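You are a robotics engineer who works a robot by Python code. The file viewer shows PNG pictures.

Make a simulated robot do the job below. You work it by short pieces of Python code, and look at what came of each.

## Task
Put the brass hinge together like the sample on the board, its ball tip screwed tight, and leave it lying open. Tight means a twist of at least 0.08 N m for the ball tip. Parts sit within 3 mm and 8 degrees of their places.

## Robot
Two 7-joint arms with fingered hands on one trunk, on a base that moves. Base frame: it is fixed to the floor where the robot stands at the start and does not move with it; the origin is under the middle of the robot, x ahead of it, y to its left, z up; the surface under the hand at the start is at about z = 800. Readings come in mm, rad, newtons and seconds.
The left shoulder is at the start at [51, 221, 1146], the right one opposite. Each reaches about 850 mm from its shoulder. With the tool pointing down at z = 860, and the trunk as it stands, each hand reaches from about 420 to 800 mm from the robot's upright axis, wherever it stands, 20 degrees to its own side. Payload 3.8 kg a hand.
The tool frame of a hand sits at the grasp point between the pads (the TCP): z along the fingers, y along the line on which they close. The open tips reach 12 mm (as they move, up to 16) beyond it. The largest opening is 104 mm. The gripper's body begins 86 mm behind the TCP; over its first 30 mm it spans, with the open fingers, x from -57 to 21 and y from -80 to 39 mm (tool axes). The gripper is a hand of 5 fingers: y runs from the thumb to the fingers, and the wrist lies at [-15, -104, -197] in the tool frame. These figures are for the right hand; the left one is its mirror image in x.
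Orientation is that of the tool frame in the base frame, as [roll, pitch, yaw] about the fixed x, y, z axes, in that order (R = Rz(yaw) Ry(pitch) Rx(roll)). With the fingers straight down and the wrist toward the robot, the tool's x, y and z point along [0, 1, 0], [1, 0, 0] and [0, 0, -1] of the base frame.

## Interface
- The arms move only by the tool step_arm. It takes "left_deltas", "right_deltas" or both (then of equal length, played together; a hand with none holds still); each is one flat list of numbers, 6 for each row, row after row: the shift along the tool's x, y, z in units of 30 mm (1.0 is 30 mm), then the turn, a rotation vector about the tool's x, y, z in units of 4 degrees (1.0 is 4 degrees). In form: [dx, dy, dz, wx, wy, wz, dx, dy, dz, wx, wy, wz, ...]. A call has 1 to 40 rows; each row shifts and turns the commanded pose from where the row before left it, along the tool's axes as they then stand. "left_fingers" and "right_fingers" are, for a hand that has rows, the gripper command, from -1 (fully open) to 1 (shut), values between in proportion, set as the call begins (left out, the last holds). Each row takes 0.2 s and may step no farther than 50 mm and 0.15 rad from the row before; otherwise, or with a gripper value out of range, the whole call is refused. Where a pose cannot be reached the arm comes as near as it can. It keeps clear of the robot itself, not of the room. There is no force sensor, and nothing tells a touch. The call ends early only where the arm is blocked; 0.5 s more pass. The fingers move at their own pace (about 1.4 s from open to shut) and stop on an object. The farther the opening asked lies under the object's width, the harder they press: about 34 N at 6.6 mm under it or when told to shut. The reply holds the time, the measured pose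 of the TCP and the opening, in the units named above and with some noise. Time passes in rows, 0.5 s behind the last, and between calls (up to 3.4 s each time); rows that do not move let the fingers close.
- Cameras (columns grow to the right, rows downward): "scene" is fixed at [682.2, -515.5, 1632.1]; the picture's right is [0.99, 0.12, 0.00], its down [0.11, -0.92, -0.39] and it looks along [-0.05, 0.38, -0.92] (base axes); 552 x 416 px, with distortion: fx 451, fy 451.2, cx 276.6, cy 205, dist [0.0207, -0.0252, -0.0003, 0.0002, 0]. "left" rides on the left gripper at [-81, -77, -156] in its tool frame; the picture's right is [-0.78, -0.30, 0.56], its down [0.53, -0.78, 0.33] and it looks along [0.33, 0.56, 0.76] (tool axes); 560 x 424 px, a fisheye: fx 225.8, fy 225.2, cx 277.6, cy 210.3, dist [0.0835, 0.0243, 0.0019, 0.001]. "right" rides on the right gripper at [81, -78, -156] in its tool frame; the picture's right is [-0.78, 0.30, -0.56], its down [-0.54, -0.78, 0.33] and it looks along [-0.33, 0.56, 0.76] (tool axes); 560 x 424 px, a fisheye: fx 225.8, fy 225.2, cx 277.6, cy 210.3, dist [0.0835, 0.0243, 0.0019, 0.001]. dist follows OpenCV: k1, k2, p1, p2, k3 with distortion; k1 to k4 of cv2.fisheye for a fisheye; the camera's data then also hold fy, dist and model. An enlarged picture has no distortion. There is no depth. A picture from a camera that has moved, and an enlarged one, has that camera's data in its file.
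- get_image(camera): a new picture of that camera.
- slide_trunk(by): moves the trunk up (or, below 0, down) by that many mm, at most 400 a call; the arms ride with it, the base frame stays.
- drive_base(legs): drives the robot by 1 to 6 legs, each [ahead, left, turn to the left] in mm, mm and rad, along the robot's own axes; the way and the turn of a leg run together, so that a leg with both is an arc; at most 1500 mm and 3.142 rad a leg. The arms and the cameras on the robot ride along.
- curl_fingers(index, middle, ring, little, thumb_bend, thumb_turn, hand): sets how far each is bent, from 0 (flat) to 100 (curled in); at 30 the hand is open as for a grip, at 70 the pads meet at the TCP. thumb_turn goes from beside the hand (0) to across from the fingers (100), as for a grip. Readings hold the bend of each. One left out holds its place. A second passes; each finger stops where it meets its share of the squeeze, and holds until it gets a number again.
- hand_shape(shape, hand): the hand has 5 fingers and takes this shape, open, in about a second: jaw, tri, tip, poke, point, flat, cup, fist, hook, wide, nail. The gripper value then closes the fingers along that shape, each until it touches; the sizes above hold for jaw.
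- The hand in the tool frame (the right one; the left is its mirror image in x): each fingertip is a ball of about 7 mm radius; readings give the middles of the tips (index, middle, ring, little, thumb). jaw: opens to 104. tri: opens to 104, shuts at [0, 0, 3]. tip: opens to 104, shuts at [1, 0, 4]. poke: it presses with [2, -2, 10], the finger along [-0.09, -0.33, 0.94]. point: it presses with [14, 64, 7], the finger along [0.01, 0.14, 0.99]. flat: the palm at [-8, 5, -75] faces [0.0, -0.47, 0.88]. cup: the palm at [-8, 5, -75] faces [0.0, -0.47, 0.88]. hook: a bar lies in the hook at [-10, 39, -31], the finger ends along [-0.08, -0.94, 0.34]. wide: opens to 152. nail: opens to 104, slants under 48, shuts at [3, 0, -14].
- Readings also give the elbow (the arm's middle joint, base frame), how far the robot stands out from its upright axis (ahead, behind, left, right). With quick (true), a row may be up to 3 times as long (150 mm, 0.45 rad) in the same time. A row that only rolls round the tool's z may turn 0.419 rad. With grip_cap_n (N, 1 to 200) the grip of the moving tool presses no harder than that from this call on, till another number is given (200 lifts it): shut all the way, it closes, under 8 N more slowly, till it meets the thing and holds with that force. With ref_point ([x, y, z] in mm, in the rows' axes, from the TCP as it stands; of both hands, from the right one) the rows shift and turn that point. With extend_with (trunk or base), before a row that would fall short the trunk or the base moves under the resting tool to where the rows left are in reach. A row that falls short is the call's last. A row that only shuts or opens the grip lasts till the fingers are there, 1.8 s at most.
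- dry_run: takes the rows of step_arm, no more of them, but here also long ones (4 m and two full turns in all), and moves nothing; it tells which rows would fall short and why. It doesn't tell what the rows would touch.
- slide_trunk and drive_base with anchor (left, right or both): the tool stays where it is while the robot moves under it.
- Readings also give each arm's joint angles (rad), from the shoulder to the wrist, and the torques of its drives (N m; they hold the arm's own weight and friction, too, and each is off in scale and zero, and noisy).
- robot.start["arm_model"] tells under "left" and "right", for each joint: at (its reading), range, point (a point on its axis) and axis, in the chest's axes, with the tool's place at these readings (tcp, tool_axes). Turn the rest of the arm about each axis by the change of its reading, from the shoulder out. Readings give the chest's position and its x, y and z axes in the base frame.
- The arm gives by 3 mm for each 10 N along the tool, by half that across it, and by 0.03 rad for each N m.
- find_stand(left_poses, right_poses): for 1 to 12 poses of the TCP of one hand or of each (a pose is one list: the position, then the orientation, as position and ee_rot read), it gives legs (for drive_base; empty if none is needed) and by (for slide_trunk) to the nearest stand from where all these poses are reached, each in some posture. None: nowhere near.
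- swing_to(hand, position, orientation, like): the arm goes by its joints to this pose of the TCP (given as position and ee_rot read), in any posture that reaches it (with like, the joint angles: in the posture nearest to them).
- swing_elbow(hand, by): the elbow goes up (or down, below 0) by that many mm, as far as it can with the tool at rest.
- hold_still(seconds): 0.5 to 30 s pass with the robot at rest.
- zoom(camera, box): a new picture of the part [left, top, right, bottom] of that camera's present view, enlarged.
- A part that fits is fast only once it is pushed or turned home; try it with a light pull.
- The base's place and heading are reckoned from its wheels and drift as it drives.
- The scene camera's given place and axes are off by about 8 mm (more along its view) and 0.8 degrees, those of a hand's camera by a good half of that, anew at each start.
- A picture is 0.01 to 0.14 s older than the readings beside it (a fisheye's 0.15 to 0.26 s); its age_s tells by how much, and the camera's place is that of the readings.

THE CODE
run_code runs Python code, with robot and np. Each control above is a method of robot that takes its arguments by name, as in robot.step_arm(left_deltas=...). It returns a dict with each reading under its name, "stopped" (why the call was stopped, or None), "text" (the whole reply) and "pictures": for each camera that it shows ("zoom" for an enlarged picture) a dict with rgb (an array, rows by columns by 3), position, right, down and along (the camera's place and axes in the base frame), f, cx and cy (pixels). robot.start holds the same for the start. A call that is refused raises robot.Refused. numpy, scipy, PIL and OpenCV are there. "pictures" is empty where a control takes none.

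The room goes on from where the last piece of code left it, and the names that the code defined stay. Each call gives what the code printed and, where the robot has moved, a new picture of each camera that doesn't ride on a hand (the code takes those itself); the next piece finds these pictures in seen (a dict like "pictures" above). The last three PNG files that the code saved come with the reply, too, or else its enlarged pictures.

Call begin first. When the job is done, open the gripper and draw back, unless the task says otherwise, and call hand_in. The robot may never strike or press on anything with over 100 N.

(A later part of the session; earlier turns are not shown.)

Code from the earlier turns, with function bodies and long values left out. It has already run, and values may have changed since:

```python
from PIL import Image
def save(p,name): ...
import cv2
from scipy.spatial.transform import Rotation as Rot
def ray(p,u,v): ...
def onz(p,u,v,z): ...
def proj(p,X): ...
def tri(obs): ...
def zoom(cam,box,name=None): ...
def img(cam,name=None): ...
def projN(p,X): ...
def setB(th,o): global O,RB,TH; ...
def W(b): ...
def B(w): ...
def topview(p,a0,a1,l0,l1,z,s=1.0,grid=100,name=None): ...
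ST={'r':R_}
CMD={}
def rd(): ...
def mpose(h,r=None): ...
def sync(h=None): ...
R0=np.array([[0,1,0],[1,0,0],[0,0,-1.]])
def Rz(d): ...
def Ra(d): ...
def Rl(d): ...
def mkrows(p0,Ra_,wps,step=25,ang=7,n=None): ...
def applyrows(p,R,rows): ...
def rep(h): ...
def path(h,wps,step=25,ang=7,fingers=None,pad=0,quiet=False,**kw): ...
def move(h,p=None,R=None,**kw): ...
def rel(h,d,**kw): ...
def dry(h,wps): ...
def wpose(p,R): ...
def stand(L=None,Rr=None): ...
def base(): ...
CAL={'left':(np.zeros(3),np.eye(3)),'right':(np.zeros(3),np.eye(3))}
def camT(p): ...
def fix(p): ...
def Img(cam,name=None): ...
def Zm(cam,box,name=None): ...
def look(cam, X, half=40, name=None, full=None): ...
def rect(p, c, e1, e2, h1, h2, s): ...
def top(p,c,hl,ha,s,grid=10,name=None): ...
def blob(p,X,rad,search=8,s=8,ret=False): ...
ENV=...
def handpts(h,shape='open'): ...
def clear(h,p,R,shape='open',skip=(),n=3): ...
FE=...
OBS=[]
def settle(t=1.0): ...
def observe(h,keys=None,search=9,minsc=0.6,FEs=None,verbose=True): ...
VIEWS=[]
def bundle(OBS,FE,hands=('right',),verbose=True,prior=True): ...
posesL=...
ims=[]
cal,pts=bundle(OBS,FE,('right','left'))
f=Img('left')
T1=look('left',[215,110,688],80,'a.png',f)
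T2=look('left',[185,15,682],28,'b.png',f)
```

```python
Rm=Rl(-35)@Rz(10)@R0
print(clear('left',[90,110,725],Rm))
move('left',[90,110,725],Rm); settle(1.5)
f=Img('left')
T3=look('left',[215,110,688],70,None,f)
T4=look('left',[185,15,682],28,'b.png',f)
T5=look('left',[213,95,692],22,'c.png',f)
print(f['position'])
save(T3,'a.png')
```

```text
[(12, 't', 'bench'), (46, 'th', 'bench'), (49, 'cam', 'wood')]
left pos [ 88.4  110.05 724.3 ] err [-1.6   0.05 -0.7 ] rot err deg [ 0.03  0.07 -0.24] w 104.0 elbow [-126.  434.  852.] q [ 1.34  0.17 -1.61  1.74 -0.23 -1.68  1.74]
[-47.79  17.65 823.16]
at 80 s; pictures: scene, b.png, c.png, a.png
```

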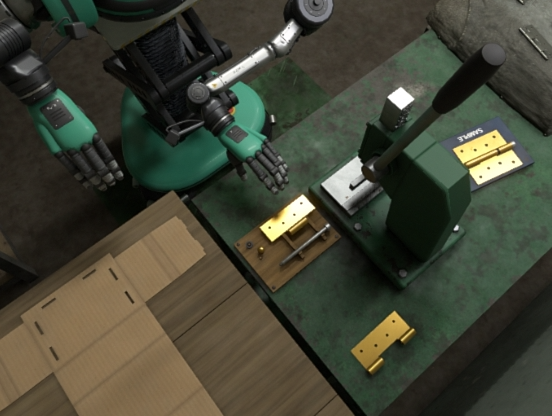

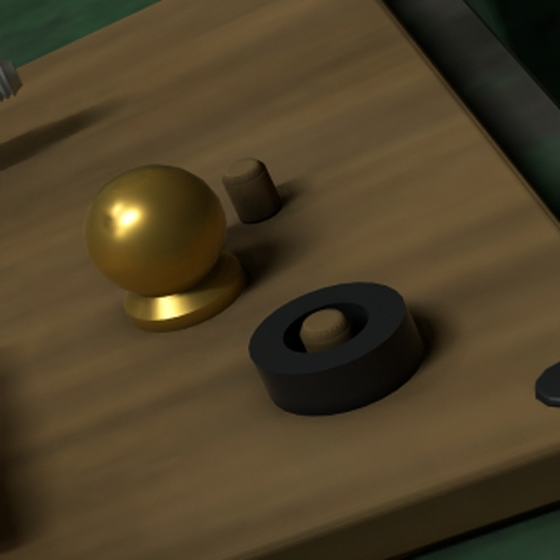

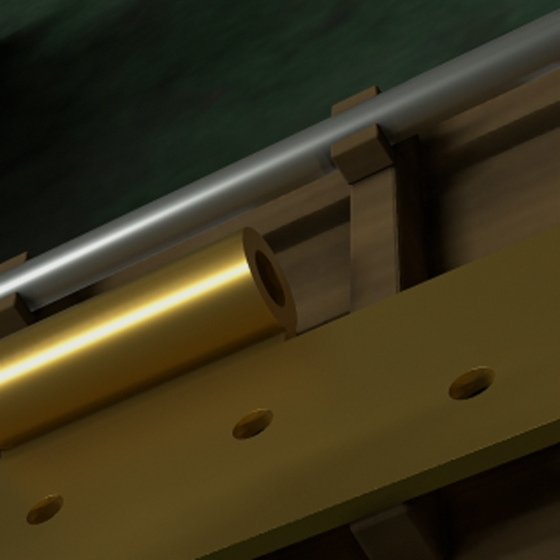

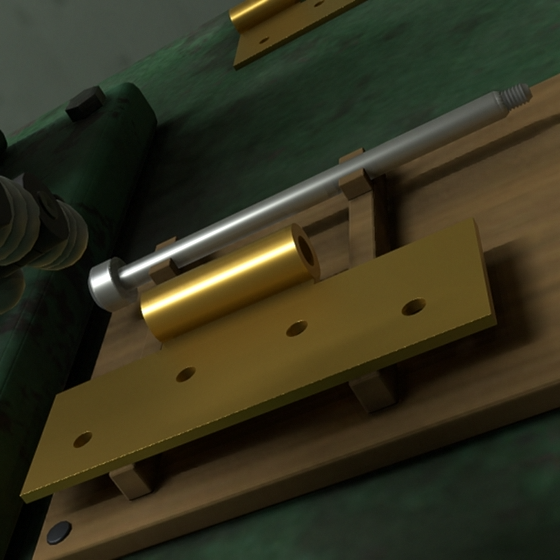

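```python
for n,o in {'washer top':[(T2,344,364),(T4,329,326)],'ball':[(T2,167,160),(T4,156,230)],'peg top':[(T2,258,50),(T4,244,168)],'bore R':[(T1,306,272),(T3,306,251)],
 'pin tip':[(T1,504,89),(T3,529,93)],'pin shoulder':[(T1,477,97),(T3,500,102)],'corner NR':[(T1,484,414),(T3,494,314)],'corner FR':[(T1,459,268),(T3,474,219)],'corner NL':[(T1,93,480),(T3,21,494)],'corner FL':[(T1,95,360),(T3,59,394)]}.items():
    print(n,*tri(o))
w,_=tri([(T2,344,364),(T4,329,326)]); bl,_=tri([(T2,167,160),(T4,156,230)])
def side(p,c,h1,h2,s,name=None,grid=2):
    d=np.array(c)-p['position']; d[2]=0; d/=np.linalg.norm(d); e1=np.array([d[1],-d[0],0])
    im,X=rect(p,c,e1,[0,0,-1],h1,h2,s); return im
a=top(T2,w,14,14,18,2); b=top(T4,w,14,14,18,2); c=top(T4,[bl[0],bl[1],w[2]-5],14,14,18,2)
Image.fromarray(np.hstack([a,b,c])).save('a.png')
def safe(h,wps,shape='open',m=15,skip=()):
    rows,_,_=mkrows(*CMD[h],wps,10,5); p,R=CMD[h]; worst=(999,)
    for q in rows:
        p,R=applyrows(p,R,[q]); c=clear(h,p,R,shape,skip,1)[0]
        if c[0]<worst[0]: worst=c+(p.round(0).tolist(),)
    print('clearance',worst); assert worst[0]>=m, 'too close'
wp=[([60,150,790],R0),([50,400,800],R0),([200,640,780],Rz(20)@R0)]
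safe('left',wp,m=10); dry('left',wp)
```

```text
washer top [174.48  10.3  680.12] [0.68, 0.68]
ball [202.51  22.23 684.33] [0.71, 0.71]
peg top [215.53  10.09 680.37] [0.74, 0.74]
bore R [213.2   95.49 692.28] [0.69, 0.69]
pin tip [256.35  31.02 686.92] [0.8, 0.8]
pin shoulder [255.88  38.55 688.4 ] [0.92, 0.92]
corner NR [161.11  52.8  686.6 ] [0.39, 0.39]
corner FR [204.27  52.69 685.96] [0.73, 0.73]
corner NL [162.23 180.   687.16] [0.7, 0.7]
corner FL [205.74 179.77 686.42] [0.56, 0.56]
clearance (23, 't', 'bench', [87.0, 114.0, 732.0])
17 rows: every row is in reach
left fingertips at the last pose, as now bent (base frame): [[1083.0, 187.0, 778.0], [1091.0, 202.0, 777.0], [1099.0, 217.0, 781.0], [1102.0, 232.0, 800.0], [979.0, 240.0, 779.0]]
at 80 s; pictures: scene, a.png
```

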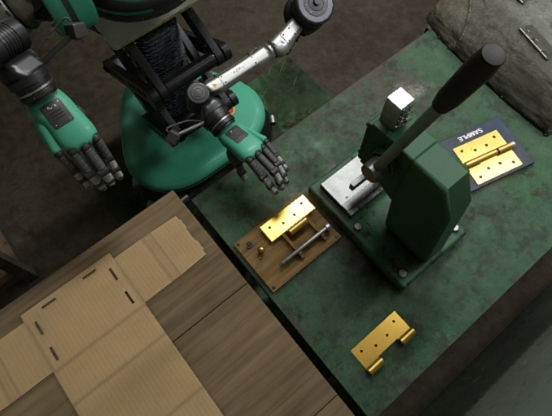

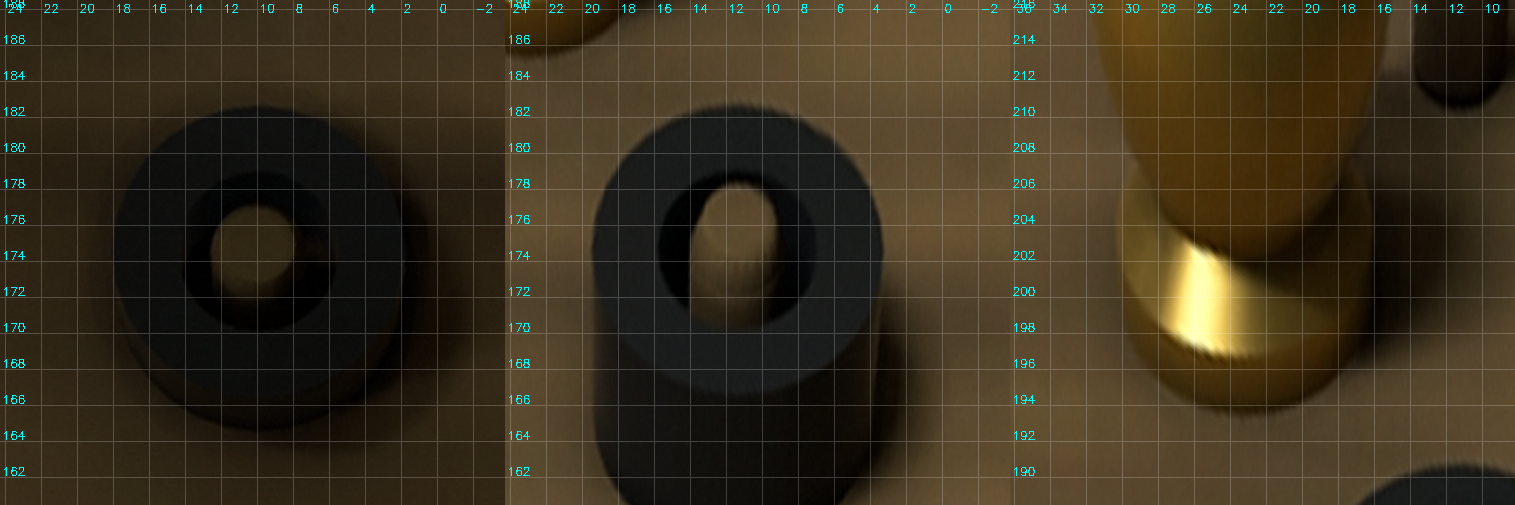

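```python
path('left',wp); settle(1.5)
f=Img('left','a.png')
S1=look('left',[360,595,680],95,'b.png',f)
top(S1,[360,595,680],100,80,5,20,'c.png');
```

```text
left pos [200.83 639.45 780.4 ] err [ 0.83 -0.55  0.4 ] rot err deg [-0.11  0.3  -0.04] w 104.0 elbow [-224.  657.  936.] q [ 1.33  1.04 -0.85  1.37  0.91 -1.19  0.59]
at 87 s; pictures: scene, a.png, b.png, c.png
```

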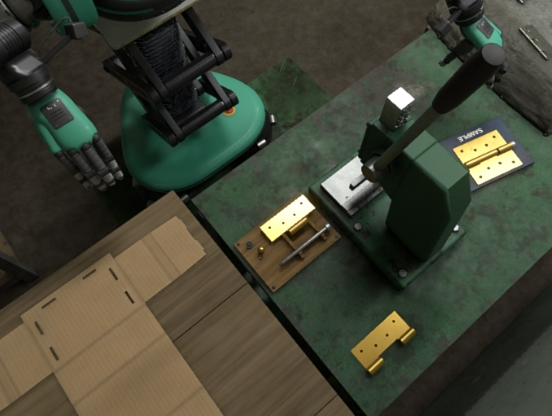

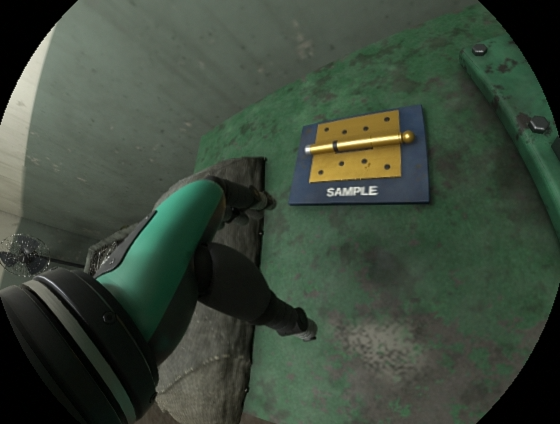

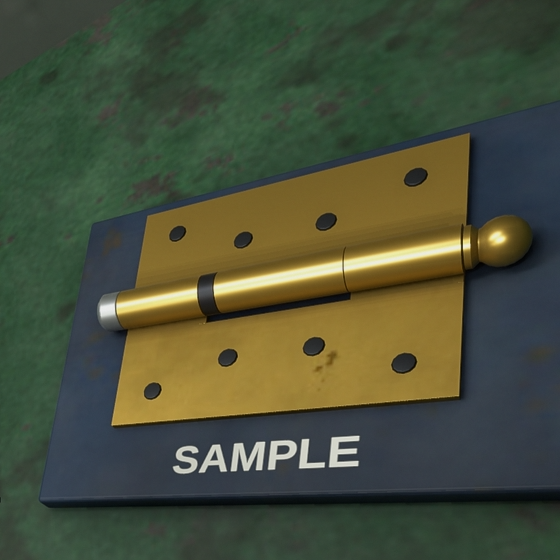

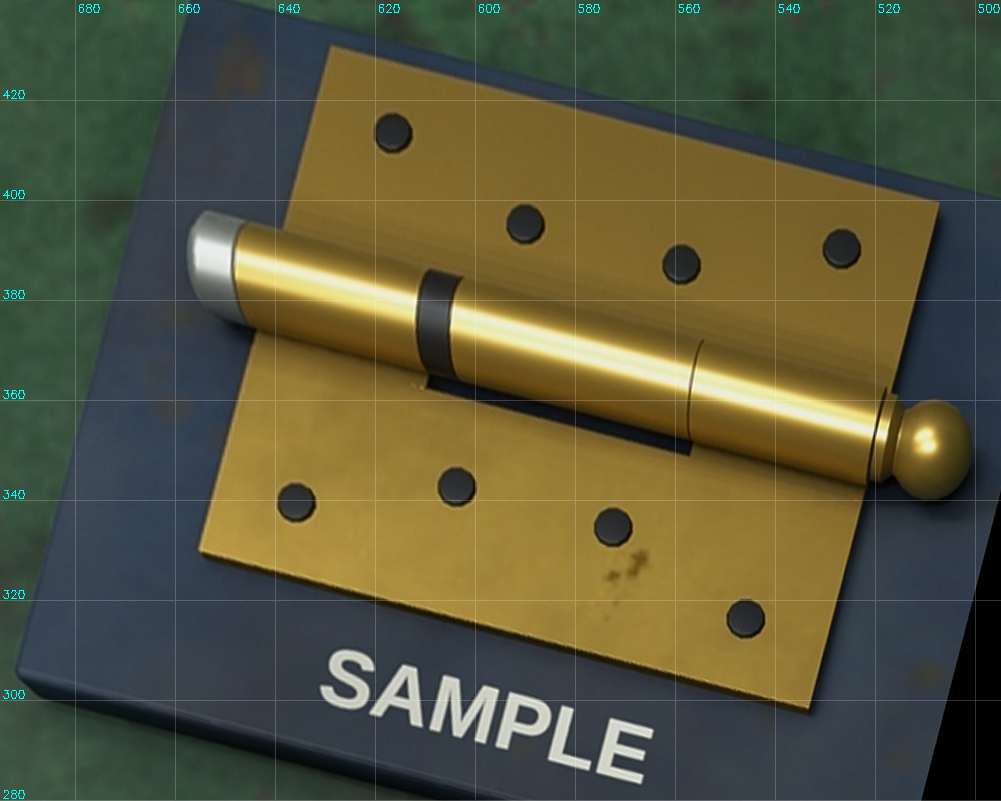

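```python
S2=look('left',[372,606,686],16,None,f); S3=look('left',[360,556,686],16,None,f); S4=look('left',[350,515,686],18,None,f); S5=look('left',[383,650,686],16,None,f)
Image.fromarray(np.vstack([np.hstack([S5['rgb'],S2['rgb']]),np.hstack([S3['rgb'],S4['rgb']])])).save('a.png')
print(f['position'])
e=np.array([-0.25,-0.968,0]); e/=np.linalg.norm(e); e2=np.array([e[1],-e[0],0])
# plane of the plate tops
for z in (678,): 
    im,_=rect(S1,[364,583,z],e,e2,85,25,8); Image.fromarray(im).save('b.png')
```

```text
[163.16 539.25 938.87]
at 87 s; pictures: a.png, b.png
```

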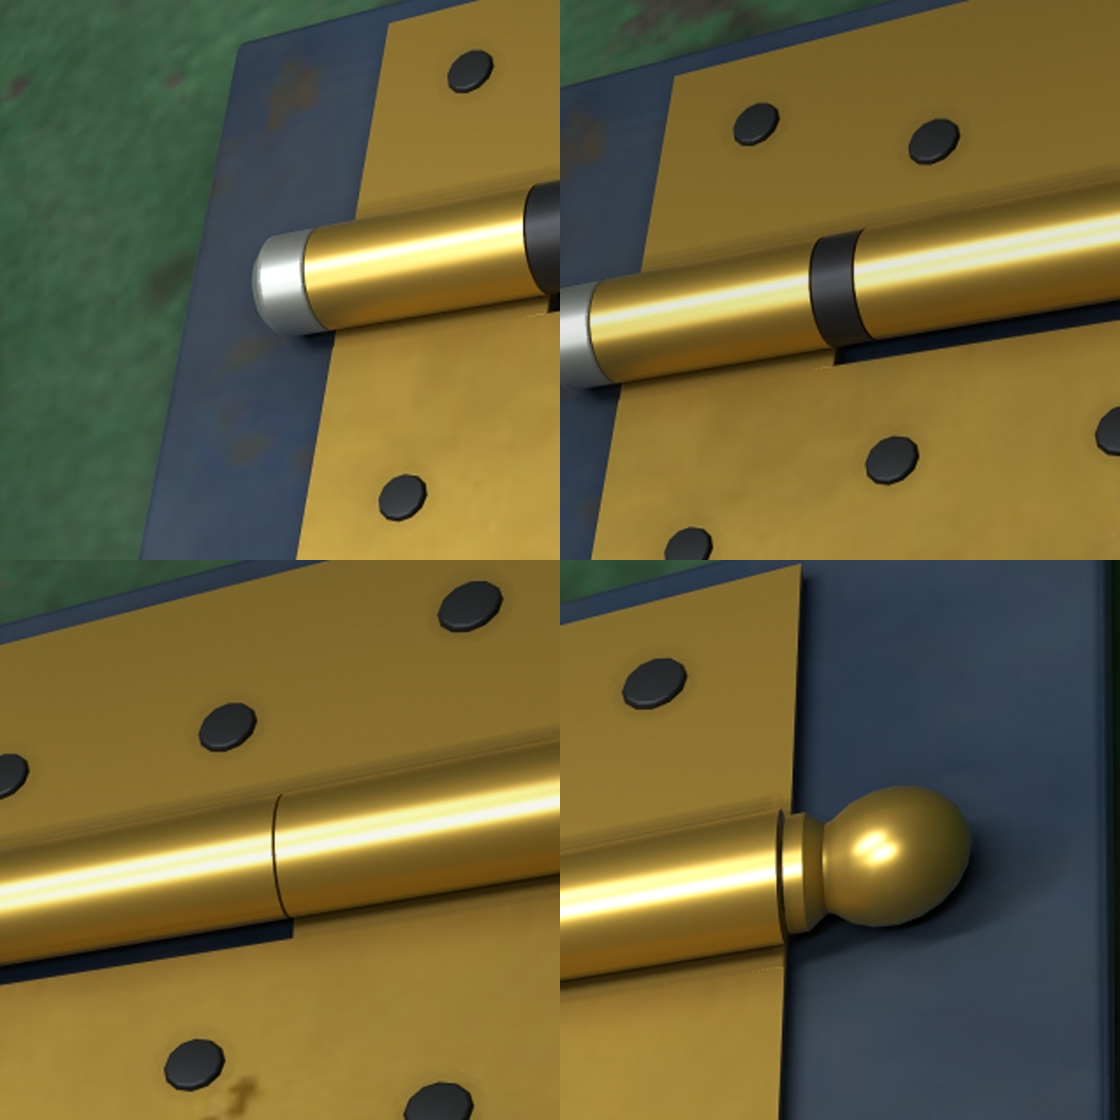

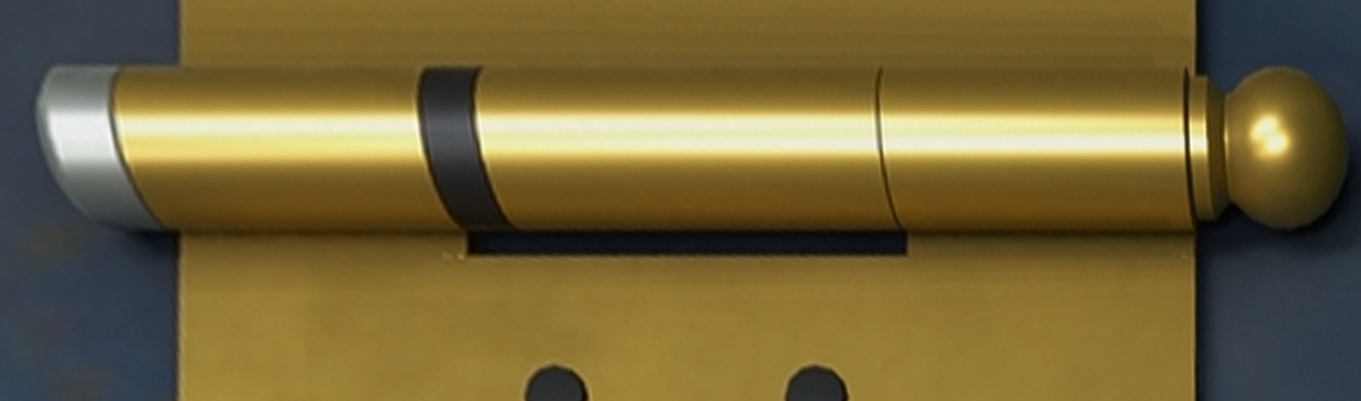

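```python
wp=[([-20,560,900],R0)]
safe('left',wp); path('left',wp)
wp=[([-100,-130,920],Rz(50)@Ra(25)@R0)]
wp=[([-110,-100,930],Ra(25)@Rz(40)@R0)]
safe('right',wp); dry('right',wp); path('right',wp); settle(0.5)
f=Img('right','a.png'); g=Img('left','b.png')
zoom('scene',[60,0,330,230],'c.png');
print(rd()['stands out'])
```

```text
clearance (85, 'l', 'bag', [192.0, 637.0, 784.0])
left pos [-19.52 559.66 900.8 ] err [ 0.48 -0.34  0.8 ] rot err deg [-0.    0.15  0.14] w 104.0 elbow [-425.  701. 1063.] q [ 1.33  1.89 -0.77  2.29  1.55 -1.09  0.55]
clearance (108, 'i', 'wood', [-65.0, -127.0, 921.0])
6 rows: every row is in reach
right fingertips at the last pose, as now bent (base frame): [[352.0, -103.0, 946.0], [353.0, -118.0, 940.0], [352.0, -136.0, 938.0], [344.0, -155.0, 950.0], [240.0, -95.0, 914.0]]
right pos [-109.49  -99.81  930.6 ] err [0.51 0.19 0.6 ] rot err deg [-0.06 -0.16 -0.11] w 103.5 elbow [-442. -281.  877.] q [-0.21  0.97  1.1   2.3   2.06 -1.45 -0.17]
[534.0, 390.0, 577.0, 542.0]
at 92 s; pictures: scene, a.png, b.png, c.png
```

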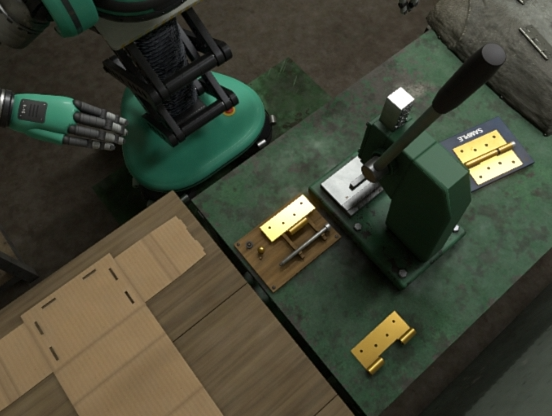

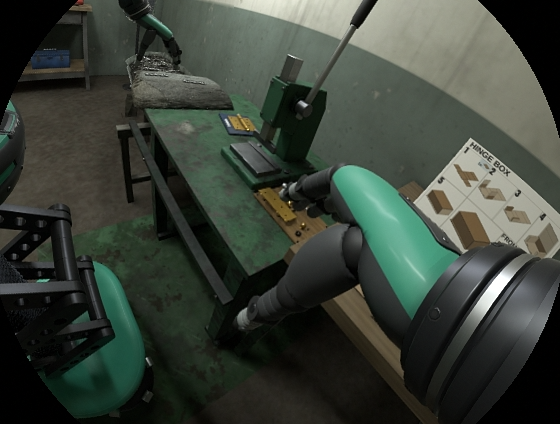

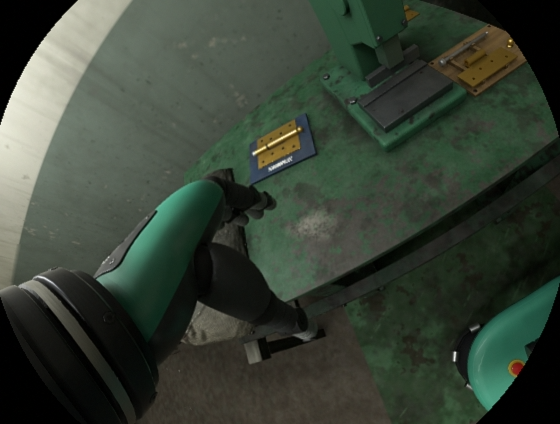

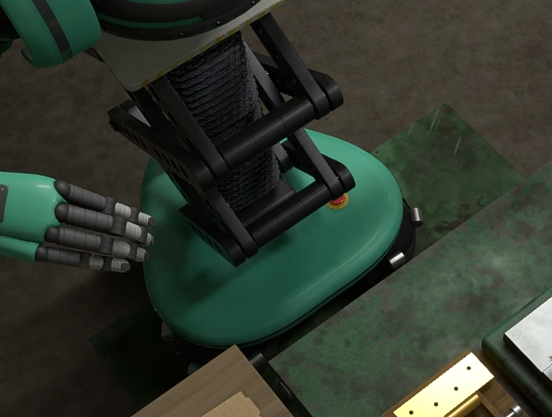

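```python
Sz=Zm('scene',[60,0,330,230])
for n,o in {'upper knee R':[(Sz,207,175),(f,78,292)],'lower knee R':[(Sz,243,255),(f,104,330)],'upper knee L':[(Sz,333,95),(f,62,210)],'lower knee L':[(Sz,346,180),(f,86,262)]}.items():
    print(n,*tri(o))
for uv in [(146,365),(135,320),(120,285)]: print(onz(f,*uv,100),onz(f,*uv,200))
print(onz(f,222,335,0),onz(f,162,236,0),onz(f,225,300,520))
print(base(),B(rd()['chest position']))
for tilt in (0,10,20,30):
    print(tilt); stand(None,[([535,128,680],Rl(-tilt)@R0)])
```

```text
upper knee R [-310.02   91.01  644.63] [6.2, 6.2]
lower knee R [-330.57  104.64  378.37] [6.35, 6.35]
upper knee L [-316.69  322.08  637.32] [4.68, 4.68]
lower knee L [-323.92  327.46  403.12] [1.69, 1.69]
[-286.34   24.99  100.  ] [-279.22    6.59  200.  ]
[-255.4   203.65  100.  ] [-251.45  166.96  200.  ]
[-261.08  376.    100.  ] [-256.55  321.66  200.  ]
[49.47 -2.39  0.  ] [ 27.85 626.25   0.  ] [-24.55  -3.56 520.  ]
(array([-477.23,  195.8 ]), np.float64(0.0687286724920205)) [-415.51  194.69 1017.6 ]
0
legs: [[225.0, 75.0, 0.0], [0.0, 0.0, 0.262]]
by: -100.0
10
legs: [[225.0, 150.0, 0.0]]
by: -100.0
20
legs: [[225.0, 75.0, 0.0]]
by: -100.0
30
legs: [[225.0, 75.0, 0.0]]
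by: -100.0
at 92 s; pictures: scene, 264_zoom.png
```

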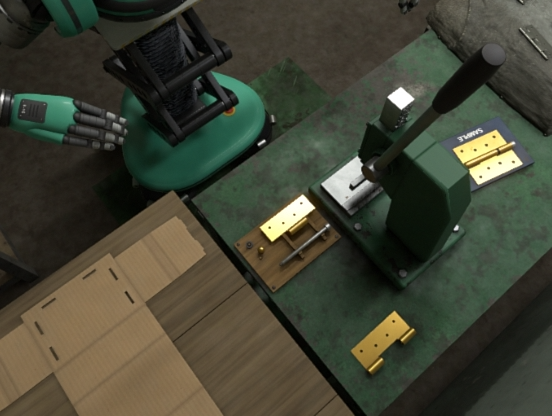

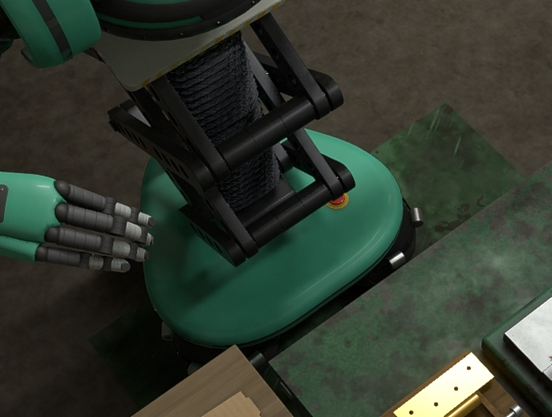

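```python
wp=[([-40,-50,920],R0)]; safe('right',wp); path('right',wp)
wp=[([-50,440,920],R0)]; safe('left',wp); path('left',wp)
ST['r']=robot.drive_base(legs=[[0,150,0],[130,0,0]]); print(rd()['stopped']); sync(); print(base()); rep('left'); rep('right')
ST['r']=robot.slide_trunk(by=-95); print(rd()['stopped'],rd()['trunk travel left (down, up)'],B(rd()['chest position'])); settle(1); sync(); rep('left'); rep('right')
observe('right')
f=Img('right','a.png')
Sz=Zm('scene',[130,0,400,230],'b.png')
```

```text
clearance (106, 'i', 'wood', [-40.0, -50.0, 920.0])
right pos [-40.94 -50.91 920.9 ] err [-0.94 -0.91  0.9 ] rot err deg [ 0.06  0.15 -0.03] w 103.5 elbow [-340. -316. 1033.] q [-0.3   1.63  1.07  2.47  1.42 -1.43  0.97]
clearance (211, 'i', 'phead', [-50.0, 440.0, 920.0])
left pos [-48.23 438.64 920.6 ] err [ 1.77 -1.36  0.6 ] rot err deg [-0.11  0.09  0.08] w 104.0 elbow [-334.  706. 1007.] q [ 1.33  1.51 -0.53  2.5   1.4  -1.52  0.97]
None
(array([-345.68,  347.24]), np.float64(-0.160454445560309))
left pos [ 81.19 589.13 919.6 ] err [0. 0. 0.] rot err deg [0. 0. 0.] w 104.0 elbow [-205.  857. 1011.] q [ 1.33  1.51 -0.53  2.5   1.4  -1.51  0.96]
right pos [ 87.83  99.24 922.1 ] err [0. 0. 0.] rot err deg [0. 0. 0.] w 103.5 elbow [-212. -164. 1037.] q [-0.3   1.64  1.07  2.47  1.42 -1.44  0.97]
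None [-9.0, 448.0] [-235.61  344.78  904.9 ]
left pos [107.08 589.76 746.3 ] err [0. 0. 0.] rot err deg [0. 0. 0.] w 104.0 elbow [-159.  857.  877.] q [ 1.13  1.5  -0.29  2.51  1.41 -1.54  0.96]
right pos [108.9   98.55 772.9 ] err [0. 0. 0.] rot err deg [0. 0. 0.] w 103.5 elbow [-173. -167.  903.] q [-0.04  1.6   0.94  2.51  1.47 -1.48  0.97]
[('sA', [-0.2, -1.1], 0.88), ('sB', [-0.3, -1.0], 0.94), ('h1', [-0.2, -1.0], 0.9), ('h2', [-0.2, -1.5], 0.83), ('h3', [-0.3, -1.6], 0.79), ('h4', [-0.4, -1.6], 0.77)]
at 101 s; pictures: scene, a.png, b.png
```

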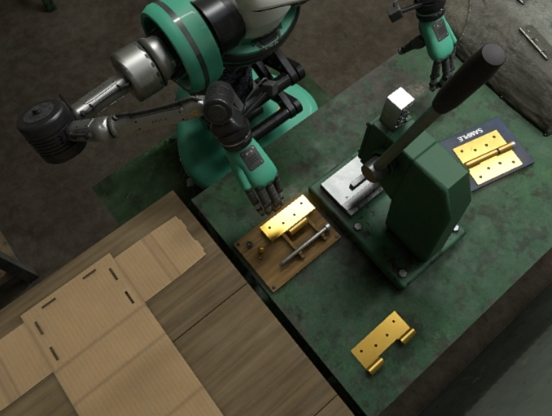

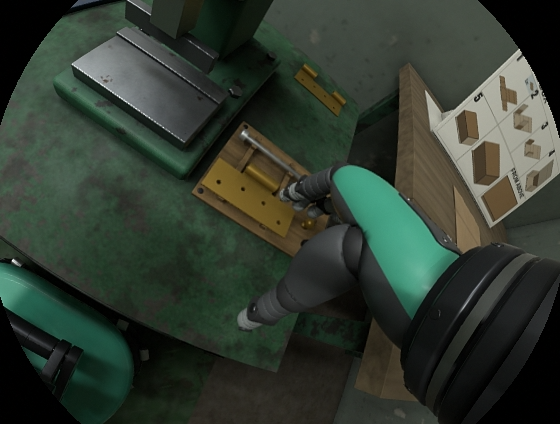

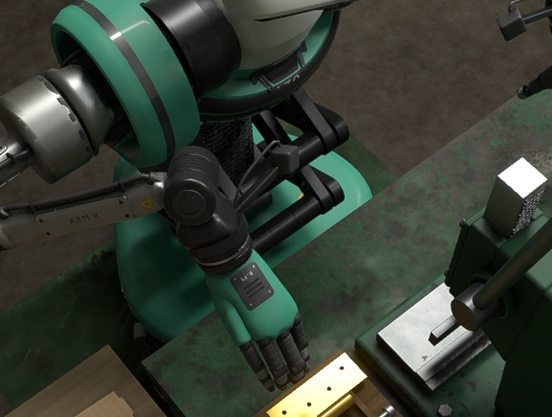

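```python
wp=[([115,600,830],R0)]; safe('left',wp); path('left',wp)
f=Img('right'); A1=look('right',[515,100,672],80,None,f); top(A1,[515,100,671],90,60,5,20,'a.png')
print(onz(f,400,68,800),onz(f,396,160,800),onz(f,361,386,800))
for tilt in (0,15,30):
    Rm=Rl(-tilt)@R0
    dry('right',[([300,120,800],Rm),([530,125,760],Rm),([530,125,678],Rm)])
print(rd()['stands out'])
```

```text
clearance (66, 'i', 'bench', [108.0, 591.0, 756.0])
left pos [112.74 600.75 832.2 ] err [-2.26  0.75  2.2 ] rot err deg [-0.06 -0.32  0.02] w 104.0 elbow [-181.  860.  908.] q [ 1.23  1.61 -0.12  2.49  1.55 -1.51  0.92]
[625.03 -15.14 800.  ] [297.13  -9.51 800.  ] [ 25.69 -20.65 800.  ]
12 rows: right hand would fall short: row 9, 10 (row 9: joint 2 at its end (1 is at the shoulder); short by 21.0 mm and 0.0 rad; no clear posture reaches the last pose from here; it does with the base 100.0 mm ahead and 0.0 to the left; it does with the tool turned by [0.017, -0.524, 0.0] rad about the base axes; with extend_with the robot looks for a place from which the rows are in reach)
right fingertips at the last pose, as now bent (base frame): [[959.0, -419.0, 672.0], [948.0, -432.0, 671.0], [936.0, -444.0, 675.0], [925.0, -454.0, 694.0], [871.0, -342.0, 673.0]]
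12 rows: right hand would fall short: row 10 (row 10: joint 2 at its end (1 is at the shoulder); short by 16.0 mm and 0.0 rad; another posture of the arm reaches the last pose; with extend_with the robot looks for a place from which the rows are in reach)
right fingertips at the last pose, as now bent (base frame): [[959.0, -418.0, 687.0], [948.0, -432.0, 687.0], [935.0, -443.0, 691.0], [920.0, -449.0, 708.0], [872.0, -344.0, 658.0]]
12 rows: every row is in reach
right fingertips at the last pose, as now bent (base frame): [[955.0, -415.0, 701.0], [944.0, -428.0, 701.0], [931.0, -439.0, 705.0], [912.0, -442.0, 720.0], [877.0, -348.0, 644.0]]
[537.0, 342.0, 581.0, 579.0]
at 103 s; pictures: scene, a.png
```

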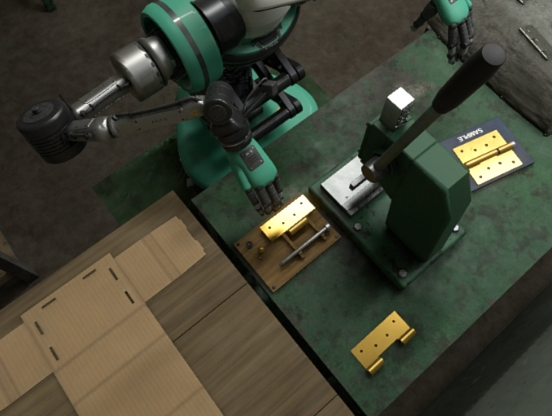

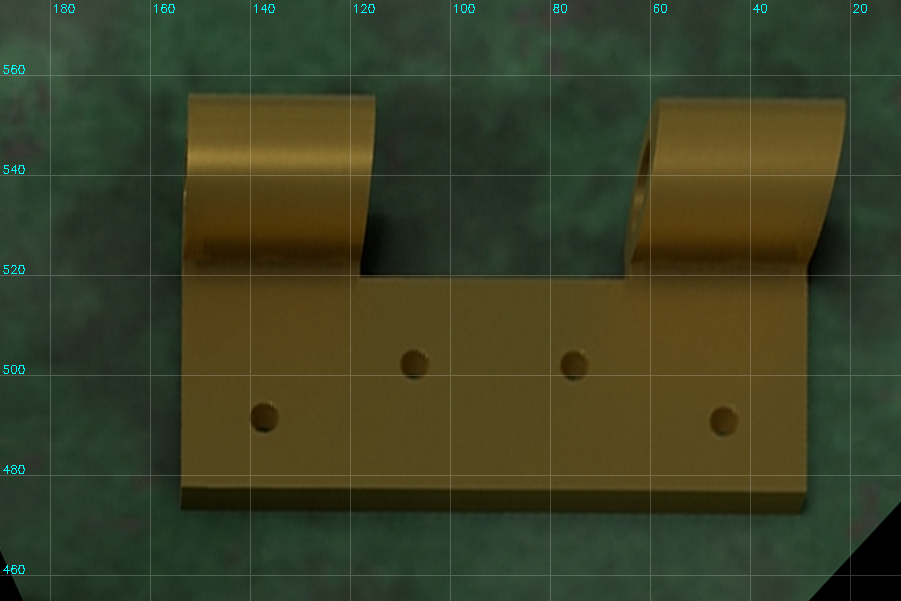

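```python
g=Img('left')
a=Zm('right',[335,350,395,410]); b=Zm('scene',[150,170,210,215]); 
print(proj(g,[10,-30,800]),proj(g,[640,-30,800]))
v=fix(VIEWS[12]); w_=fix(VIEWS[10])
ims=[a['rgb'][:417,:552],b['rgb'][:417,:552]]
Image.fromarray(np.hstack(ims)).save('a.png')
Image.fromarray(cv2.resize(np.hstack([v['rgb'],w_['rgb']]),None,fx=1.5,fy=1.5)).save('b.png')
```

```text
[813.74   5.83] [424.93 -77.36]
at 103 s; pictures: a.png, b.png
```

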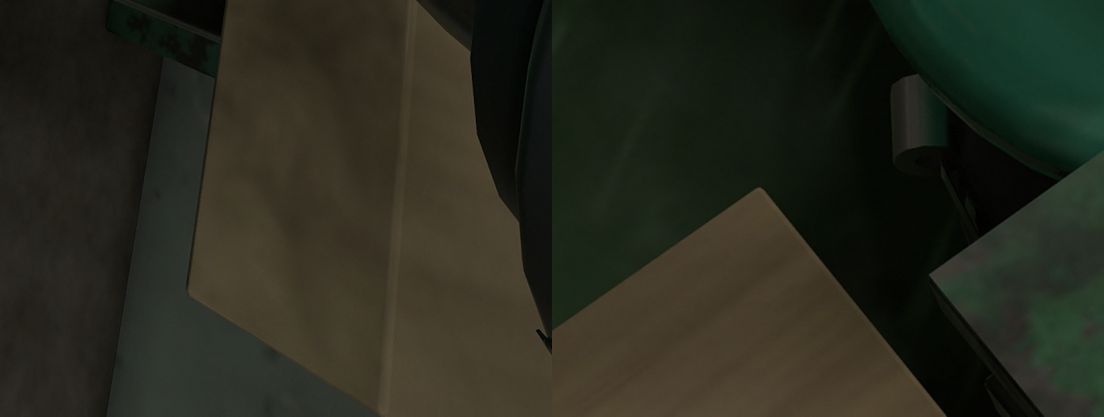

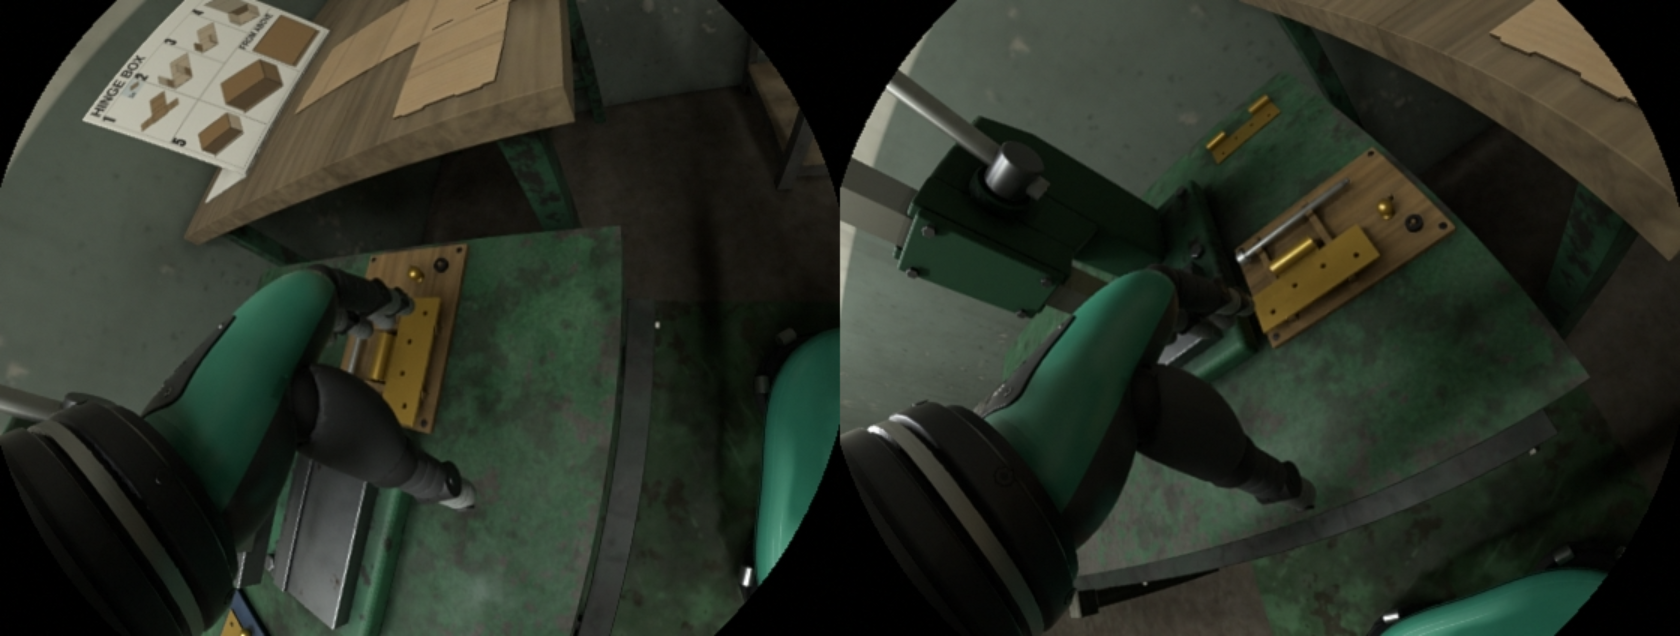

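```python
print(tri([(a,384,415),(b,207,187),(v,562/1.5,82/1.5)]))
print(tri([(a,189,290),(v,574/1.5,122/1.5)]))
print(tri([(v,620/1.5,226/1.5),(w_,(1589-840)/1.5,378/1.5),(f,278,373)]))
Rm=Rl(-22)@R0
ENV['wood']=([10,-1200,755],[700,-48,803])
wp=[([200,115,790],Rl(-10)@R0),([400,120,770],Rm),([500,120,745],Rm)]
safe('right',wp); dry('right',wp+[([528,128,676],Rm)])
```

```text
(array([ 20.44, -52.29, 802.06]), [2.39, 5.36, 3.01])
(array([ 18.38, -51.52, 769.59]), [0.77, 0.77])
(array([ -3.7 , -20.96, 673.94]), [1.96, 0.97, 1.47])
clearance (-9, 'cam', 'hub', [381.0, 120.0, 772.0])
Traceback (most recent call last):
  File "code28", line 8, in <module>
    safe('right',wp); dry('right',wp+[([528,128,676],Rm)])
    ~~~~^^^^^^^^^^^^
  File "code20", line 16, in safe
    print('clearance',worst); assert worst[0]>=m, 'too close'
                                     ^^^^^^^^^^^
AssertionError: too close
at 103 s; pictures: none, as the robot has not moved
```

```python
def dry2(h,wps):
    rows,p,R=mkrows(*CMD[h],wps,25,6)
    if len(rows)>40: rows,p,R=mkrows(*CMD[h],wps,48,8.4)
    if len(rows)>40: rows,p,R=mkrows(*CMD[h],wps,100,20)
    r=robot.dry_run(**{h+'_deltas':[float(x) for x in np.concatenate(rows)]}); t=r['text'].split('\n')[0]; print(len(rows),'rows:',t[:330]); return 'every row' in t
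for a_ in (440,460,480,500,528):
    print(a_); dry2('right',[([250,70,760],R0),([a_,56,730],R0),([a_,56,678],R0)])
AM=robot.start['arm_model']
def chestT():
    r=rd(); return B(r['chest position']), RB.T@np.array(r['chest axes']).T
def fk(h,q,ch=None,allp=False):
    m=AM[h]; c,Rc=ch or chestT(); Rm=np.eye(3); t=np.zeros(3); P=[]
    for i in range(7):
        pt=np.array(m['point'][i]); P.append(c+Rc@(Rm@pt+t))
        Ri=Rot.from_rotvec(np.array(m['axis'][i])/np.linalg.norm(m['axis'][i])*(q[i]-m['at'][i])).as_matrix()
        t=t+Rm@(pt-Ri@pt); Rm=Rm@Ri
    p=c+Rc@(Rm@np.array(m['tcp'])+t); Rt=Rc@Rm@np.array(m['tool_axes']).T
    return (p,Rt,P) if allp else (p,Rt)
print(fk('right',rd()['right_joint angles'],allp=True),mpose('right'))
```

```text
440
17 rows: every row is in reach
460
18 rows: every row is in reach
480
19 rows: every row is in reach
500
20 rows: right hand would fall short: row 17 (row 17: joint 2 at its end (1 is at the shoulder); short by 16.0 mm and 0.0 rad; another posture of the arm reaches the last pose; with extend_with the robot looks for a place from which the rows are in reach)
528
21 rows: right hand would fall short: row 17, 18 (row 17: joint 2 at its end (1 is at the shoulder); short by 21.0 mm and 0.0 rad; no clear posture reaches the last pose from here; it does with the base 100.0 mm ahead and 0.0 to the left; it does with the tool turned by [-0.367, -0.384, 0.0] rad about the base axes; with extend_with the 
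(array([109.34,  99.76, 772.2 ]), array([[ 0.  ,  0.99, -0.12],
       [ 1.  , -0.  , -0.  ],
       [-0.  , -0.12, -0.99]]), [array([-199.7 ,  193.96,  885.1 ]), array([-199.94,  124.96,  885.2 ]), array([-198.9 ,   37.41,  887.25]), array([-169.38, -166.37,  903.46]), array([-90.85, -97.31, 934.55]), array([ 28.55,  85.42, 980.18]), array([ 56.28,  85.22, 932.75])]) (array([109.18,  98.68, 772.4 ]), array([[ 0.  ,  0.99, -0.12],
       [ 1.  , -0.  , -0.  ],
       [-0.  , -0.12, -0.99]]))
at 103 s; pictures: scene
```

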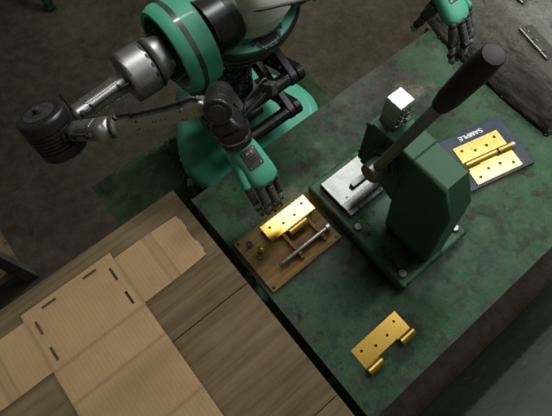

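```python
a=Zm('right',[0,300,130,424],'a.png'); g=Img('left'); b=Zm('left',[430,290,560,420],'b.png'); c=Zm('scene',[200,40,340,150],'c.png')
print(proj(a,[-160,240,560]),proj(c,[-160,240,560]),proj(c,[-160,470,560]),proj(b,[-160,470,560]))
```

```text
[158.23 239.58] [160.09 301.08] [397.55 139.94] [419.68 313.39]
at 103 s; pictures: a.png, b.png, c.png
```

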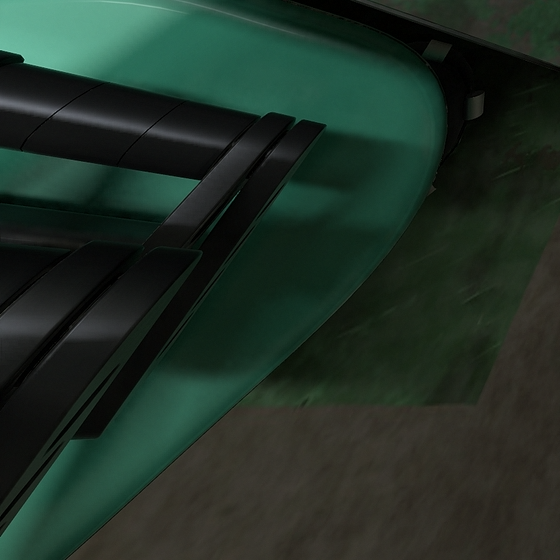

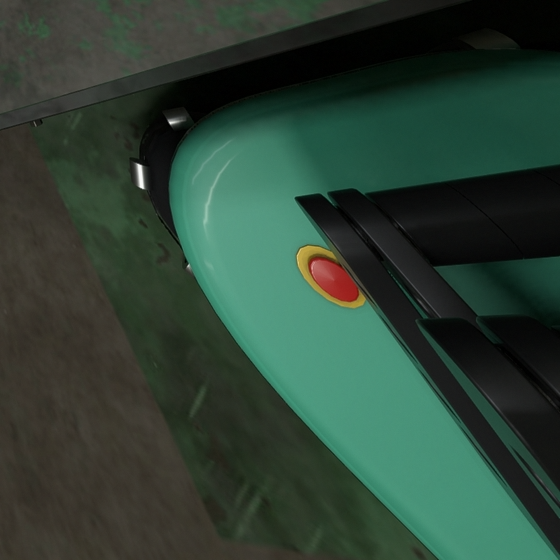

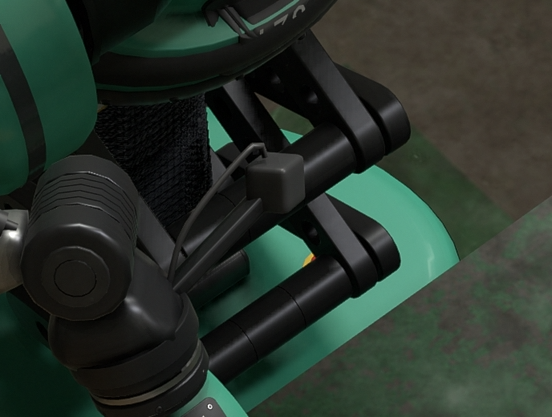

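```python
rel('right',[10,-25,10])
ST['r']=robot.drive_base(legs=[[70,0,0]]); print(rd()['stopped']); settle(0.5); sync(); print(base()); rep('right')
wp=[([260,65,780],R0)]; safe('right',wp); path('right',wp)
wp=[([350,60,770],R0)]; safe('right',wp); path('right',wp)
dry2('right',[([534,56,730],R0),([534,56,676],R0)])
f=Img('right','a.png')
```

```text
right pos [119.03  73.74 781.5 ] err [ 0.13  0.19 -1.4 ] rot err deg [-0.11  0.12 -0.06] w 103.5 elbow [-179. -170.  890.] q [-0.02  1.55  0.95  2.45  1.48 -1.51  0.86]
None
(array([-278.55,  344.4 ]), np.float64(0.24061601103126762))
right pos [190.19  74.22 780.4 ] err [0. 0. 0.] rot err deg [0. 0. 0.] w 103.5 elbow [-108. -170.  889.] q [-0.02  1.55  0.95  2.45  1.48 -1.51  0.86]
clearance (62, 'f2', 'wood', [260.0, 65.0, 780.0])
right pos [258.24  64.07 781.5 ] err [-1.76 -0.93  1.5 ] rot err deg [-0.11  0.32  0.08] w 103.5 elbow [ -87. -161.  914.] q [-0.07  1.66  0.88  2.3   1.36 -1.3   0.84]
clearance (50, 'cam', 'hub', [314.0, 62.0, 774.0])
right pos [348.88  59.   769.5 ] err [-1.12 -1.   -0.5 ] rot err deg [-0.11  0.26  0.14] w 103.5 elbow [ -29. -140.  972.] q [-0.2   1.96  0.84  1.97  1.43 -1.05  0.8 ]
11 rows: every row is in reach
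at 108 s; pictures: scene, a.png
```

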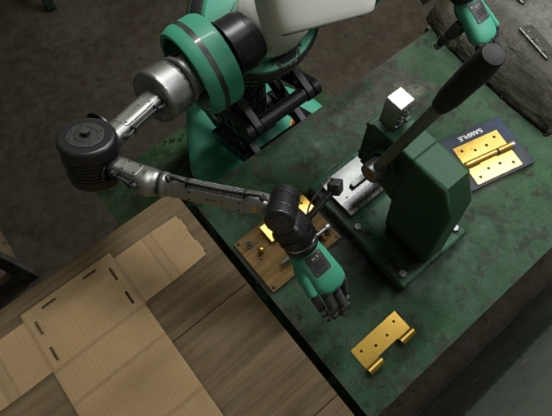

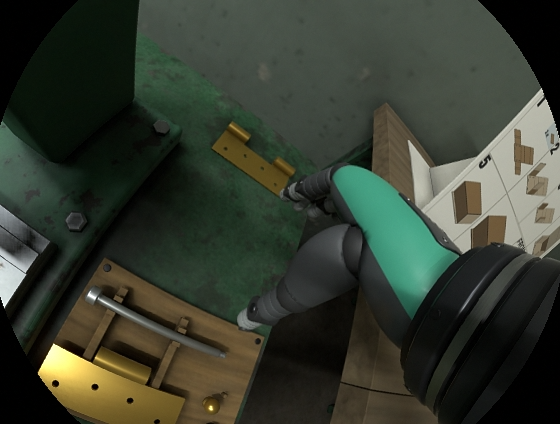

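```python
def grip(h,v,n=1,**kw):
    r=robot.step_arm(**{h+'_deltas':[0.]*6*n,h+'_fingers':float(v)},**kw); ST['r']=r
    if r['stopped']: print('STOPPED',r['stopped'])
    print('grip',v,'w',r[h+'_width'],'bend',r[h+'_bend'],'tips',r[h+'_fingertips'])
def shape(h,s):
    r=robot.hand_shape(shape=s,hand=h); ST['r']=r; print(s,r['stopped'],'w',r[h+'_width'],r[h+'_bend'],r[h+'_fingertips'])
shape('right','tri')
ims=[]
for v in (0,0.3,0.5,0.7):
    grip('right',v)
    if v in (0.3,0.7): ims.append(Zm('right',[220,160,380,320])['rgb'])
shape('right','tip')
for v in (0.3,0.7): grip('right',v)
ims.append(Zm('right',[220,160,380,320])['rgb'])
shape('right','nail')
for v in (0.3,0.5,0.7): grip('right',v)
ims.append(Zm('right',[220,160,380,320])['rgb'])
Image.fromarray(np.vstack([np.hstack(ims[:2]),np.hstack(ims[2:])])).save('a.png')
```

```text
tri None w 102.1 [31.0, 30.0, 93.0, 93.0, 30.0, 97.0] [[8.7, 58.2, 3.0], [-8.4, 58.4, 4.0], [-24.9, -7.5, -51.6], [-36.6, -8.8, -56.7], [0.3, -59.1, 1.4]]
grip 0 w 50.7 bend [50.0, 50.0, 95.0, 96.0, 52.0, 100.0] tips [[8.8, 31.5, 4.0], [-8.7, 32.6, 4.6], [-25.8, -6.9, -55.2], [-36.1, -8.0, -62.4], [-0.2, -33.7, 2.4]]
grip 0.3 w 31.9 bend [56.0, 57.0, 95.0, 96.0, 58.0, 100.0] tips [[8.0, 24.3, 3.8], [-9.1, 24.6, 4.8], [-25.8, -6.9, -55.2], [-36.1, -8.0, -62.4], [-0.1, -23.6, 2.9]]
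grip 0.5 w 28.4 bend [60.0, 60.0, 95.0, 96.0, 59.0, 100.0] tips [[8.2, 20.3, 3.3], [-9.1, 20.1, 4.3], [-25.8, -6.9, -55.2], [-36.6, -7.5, -60.5], [-0.2, -21.5, 1.9]]
grip 0.7 w 13.0 bend [65.0, 66.0, 95.0, 96.0, 65.0, 100.0] tips [[8.1, 13.9, 4.6], [-8.8, 13.5, 3.5], [-24.7, -7.3, -55.7], [-36.1, -7.8, -62.0], [0.5, -11.9, 2.9]]
tip None w 98.4 [30.0, 91.0, 95.0, 96.0, 34.0, 97.0] [[1.0, 58.3, 2.2], [-8.5, -3.9, -44.1], [-25.3, -6.9, -54.6], [-36.1, -7.8, -62.0], [0.7, -58.5, 2.4]]
grip 0.3 w 33.9 bend [56.0, 93.0, 95.0, 96.0, 57.0, 100.0] tips [[0.4, 24.9, 3.8], [-9.4, -5.3, -47.1], [-25.3, -6.9, -54.6], [-35.5, -7.4, -61.1], [-0.9, -24.7, 3.3]]
grip 0.7 w 12.0 bend [64.0, 93.0, 95.0, 96.0, 64.0, 100.0] tips [[0.0, 14.4, 3.7], [-9.4, -5.3, -47.1], [-25.3, -6.9, -54.6], [-35.7, -7.8, -62.0], [-0.4, -15.1, 2.2]]
nail None w 95.6 [31.0, 93.0, 95.0, 96.0, 31.0, 99.0] [[-0.5, 57.7, 3.4], [-9.4, -5.3, -47.1], [-25.3, -6.9, -54.6], [-35.7, -7.8, -62.0], [0.7, -58.7, 2.3]]
grip 0.3 w 35.5 bend [70.0, 93.0, 95.0, 96.0, 45.0, 100.0] tips [[1.4, 22.7, -14.1], [-9.6, -4.2, -48.4], [-25.4, -7.0, -55.6], [-35.7, -7.8, -62.0], [0.9, -24.9, -15.8]]
grip 0.5 w 25.9 bend [72.0, 93.0, 95.0, 96.0, 50.0, 100.0] tips [[2.0, 17.3, -14.9], [-8.8, -3.6, -47.5], [-24.8, -7.1, -56.1], [-37.5, -7.8, -62.3], [2.5, -20.4, -15.9]]
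grip 0.7 w 13.8 bend [74.0, 94.0, 95.0, 97.0, 50.0, 100.0] tips [[4.4, 12.2, -15.3], [-9.2, -3.5, -47.8], [-24.7, -6.8, -56.5], [-36.5, -7.9, -62.0], [3.1, -13.1, -15.9]]
at 123 s; pictures: scene, a.png
```

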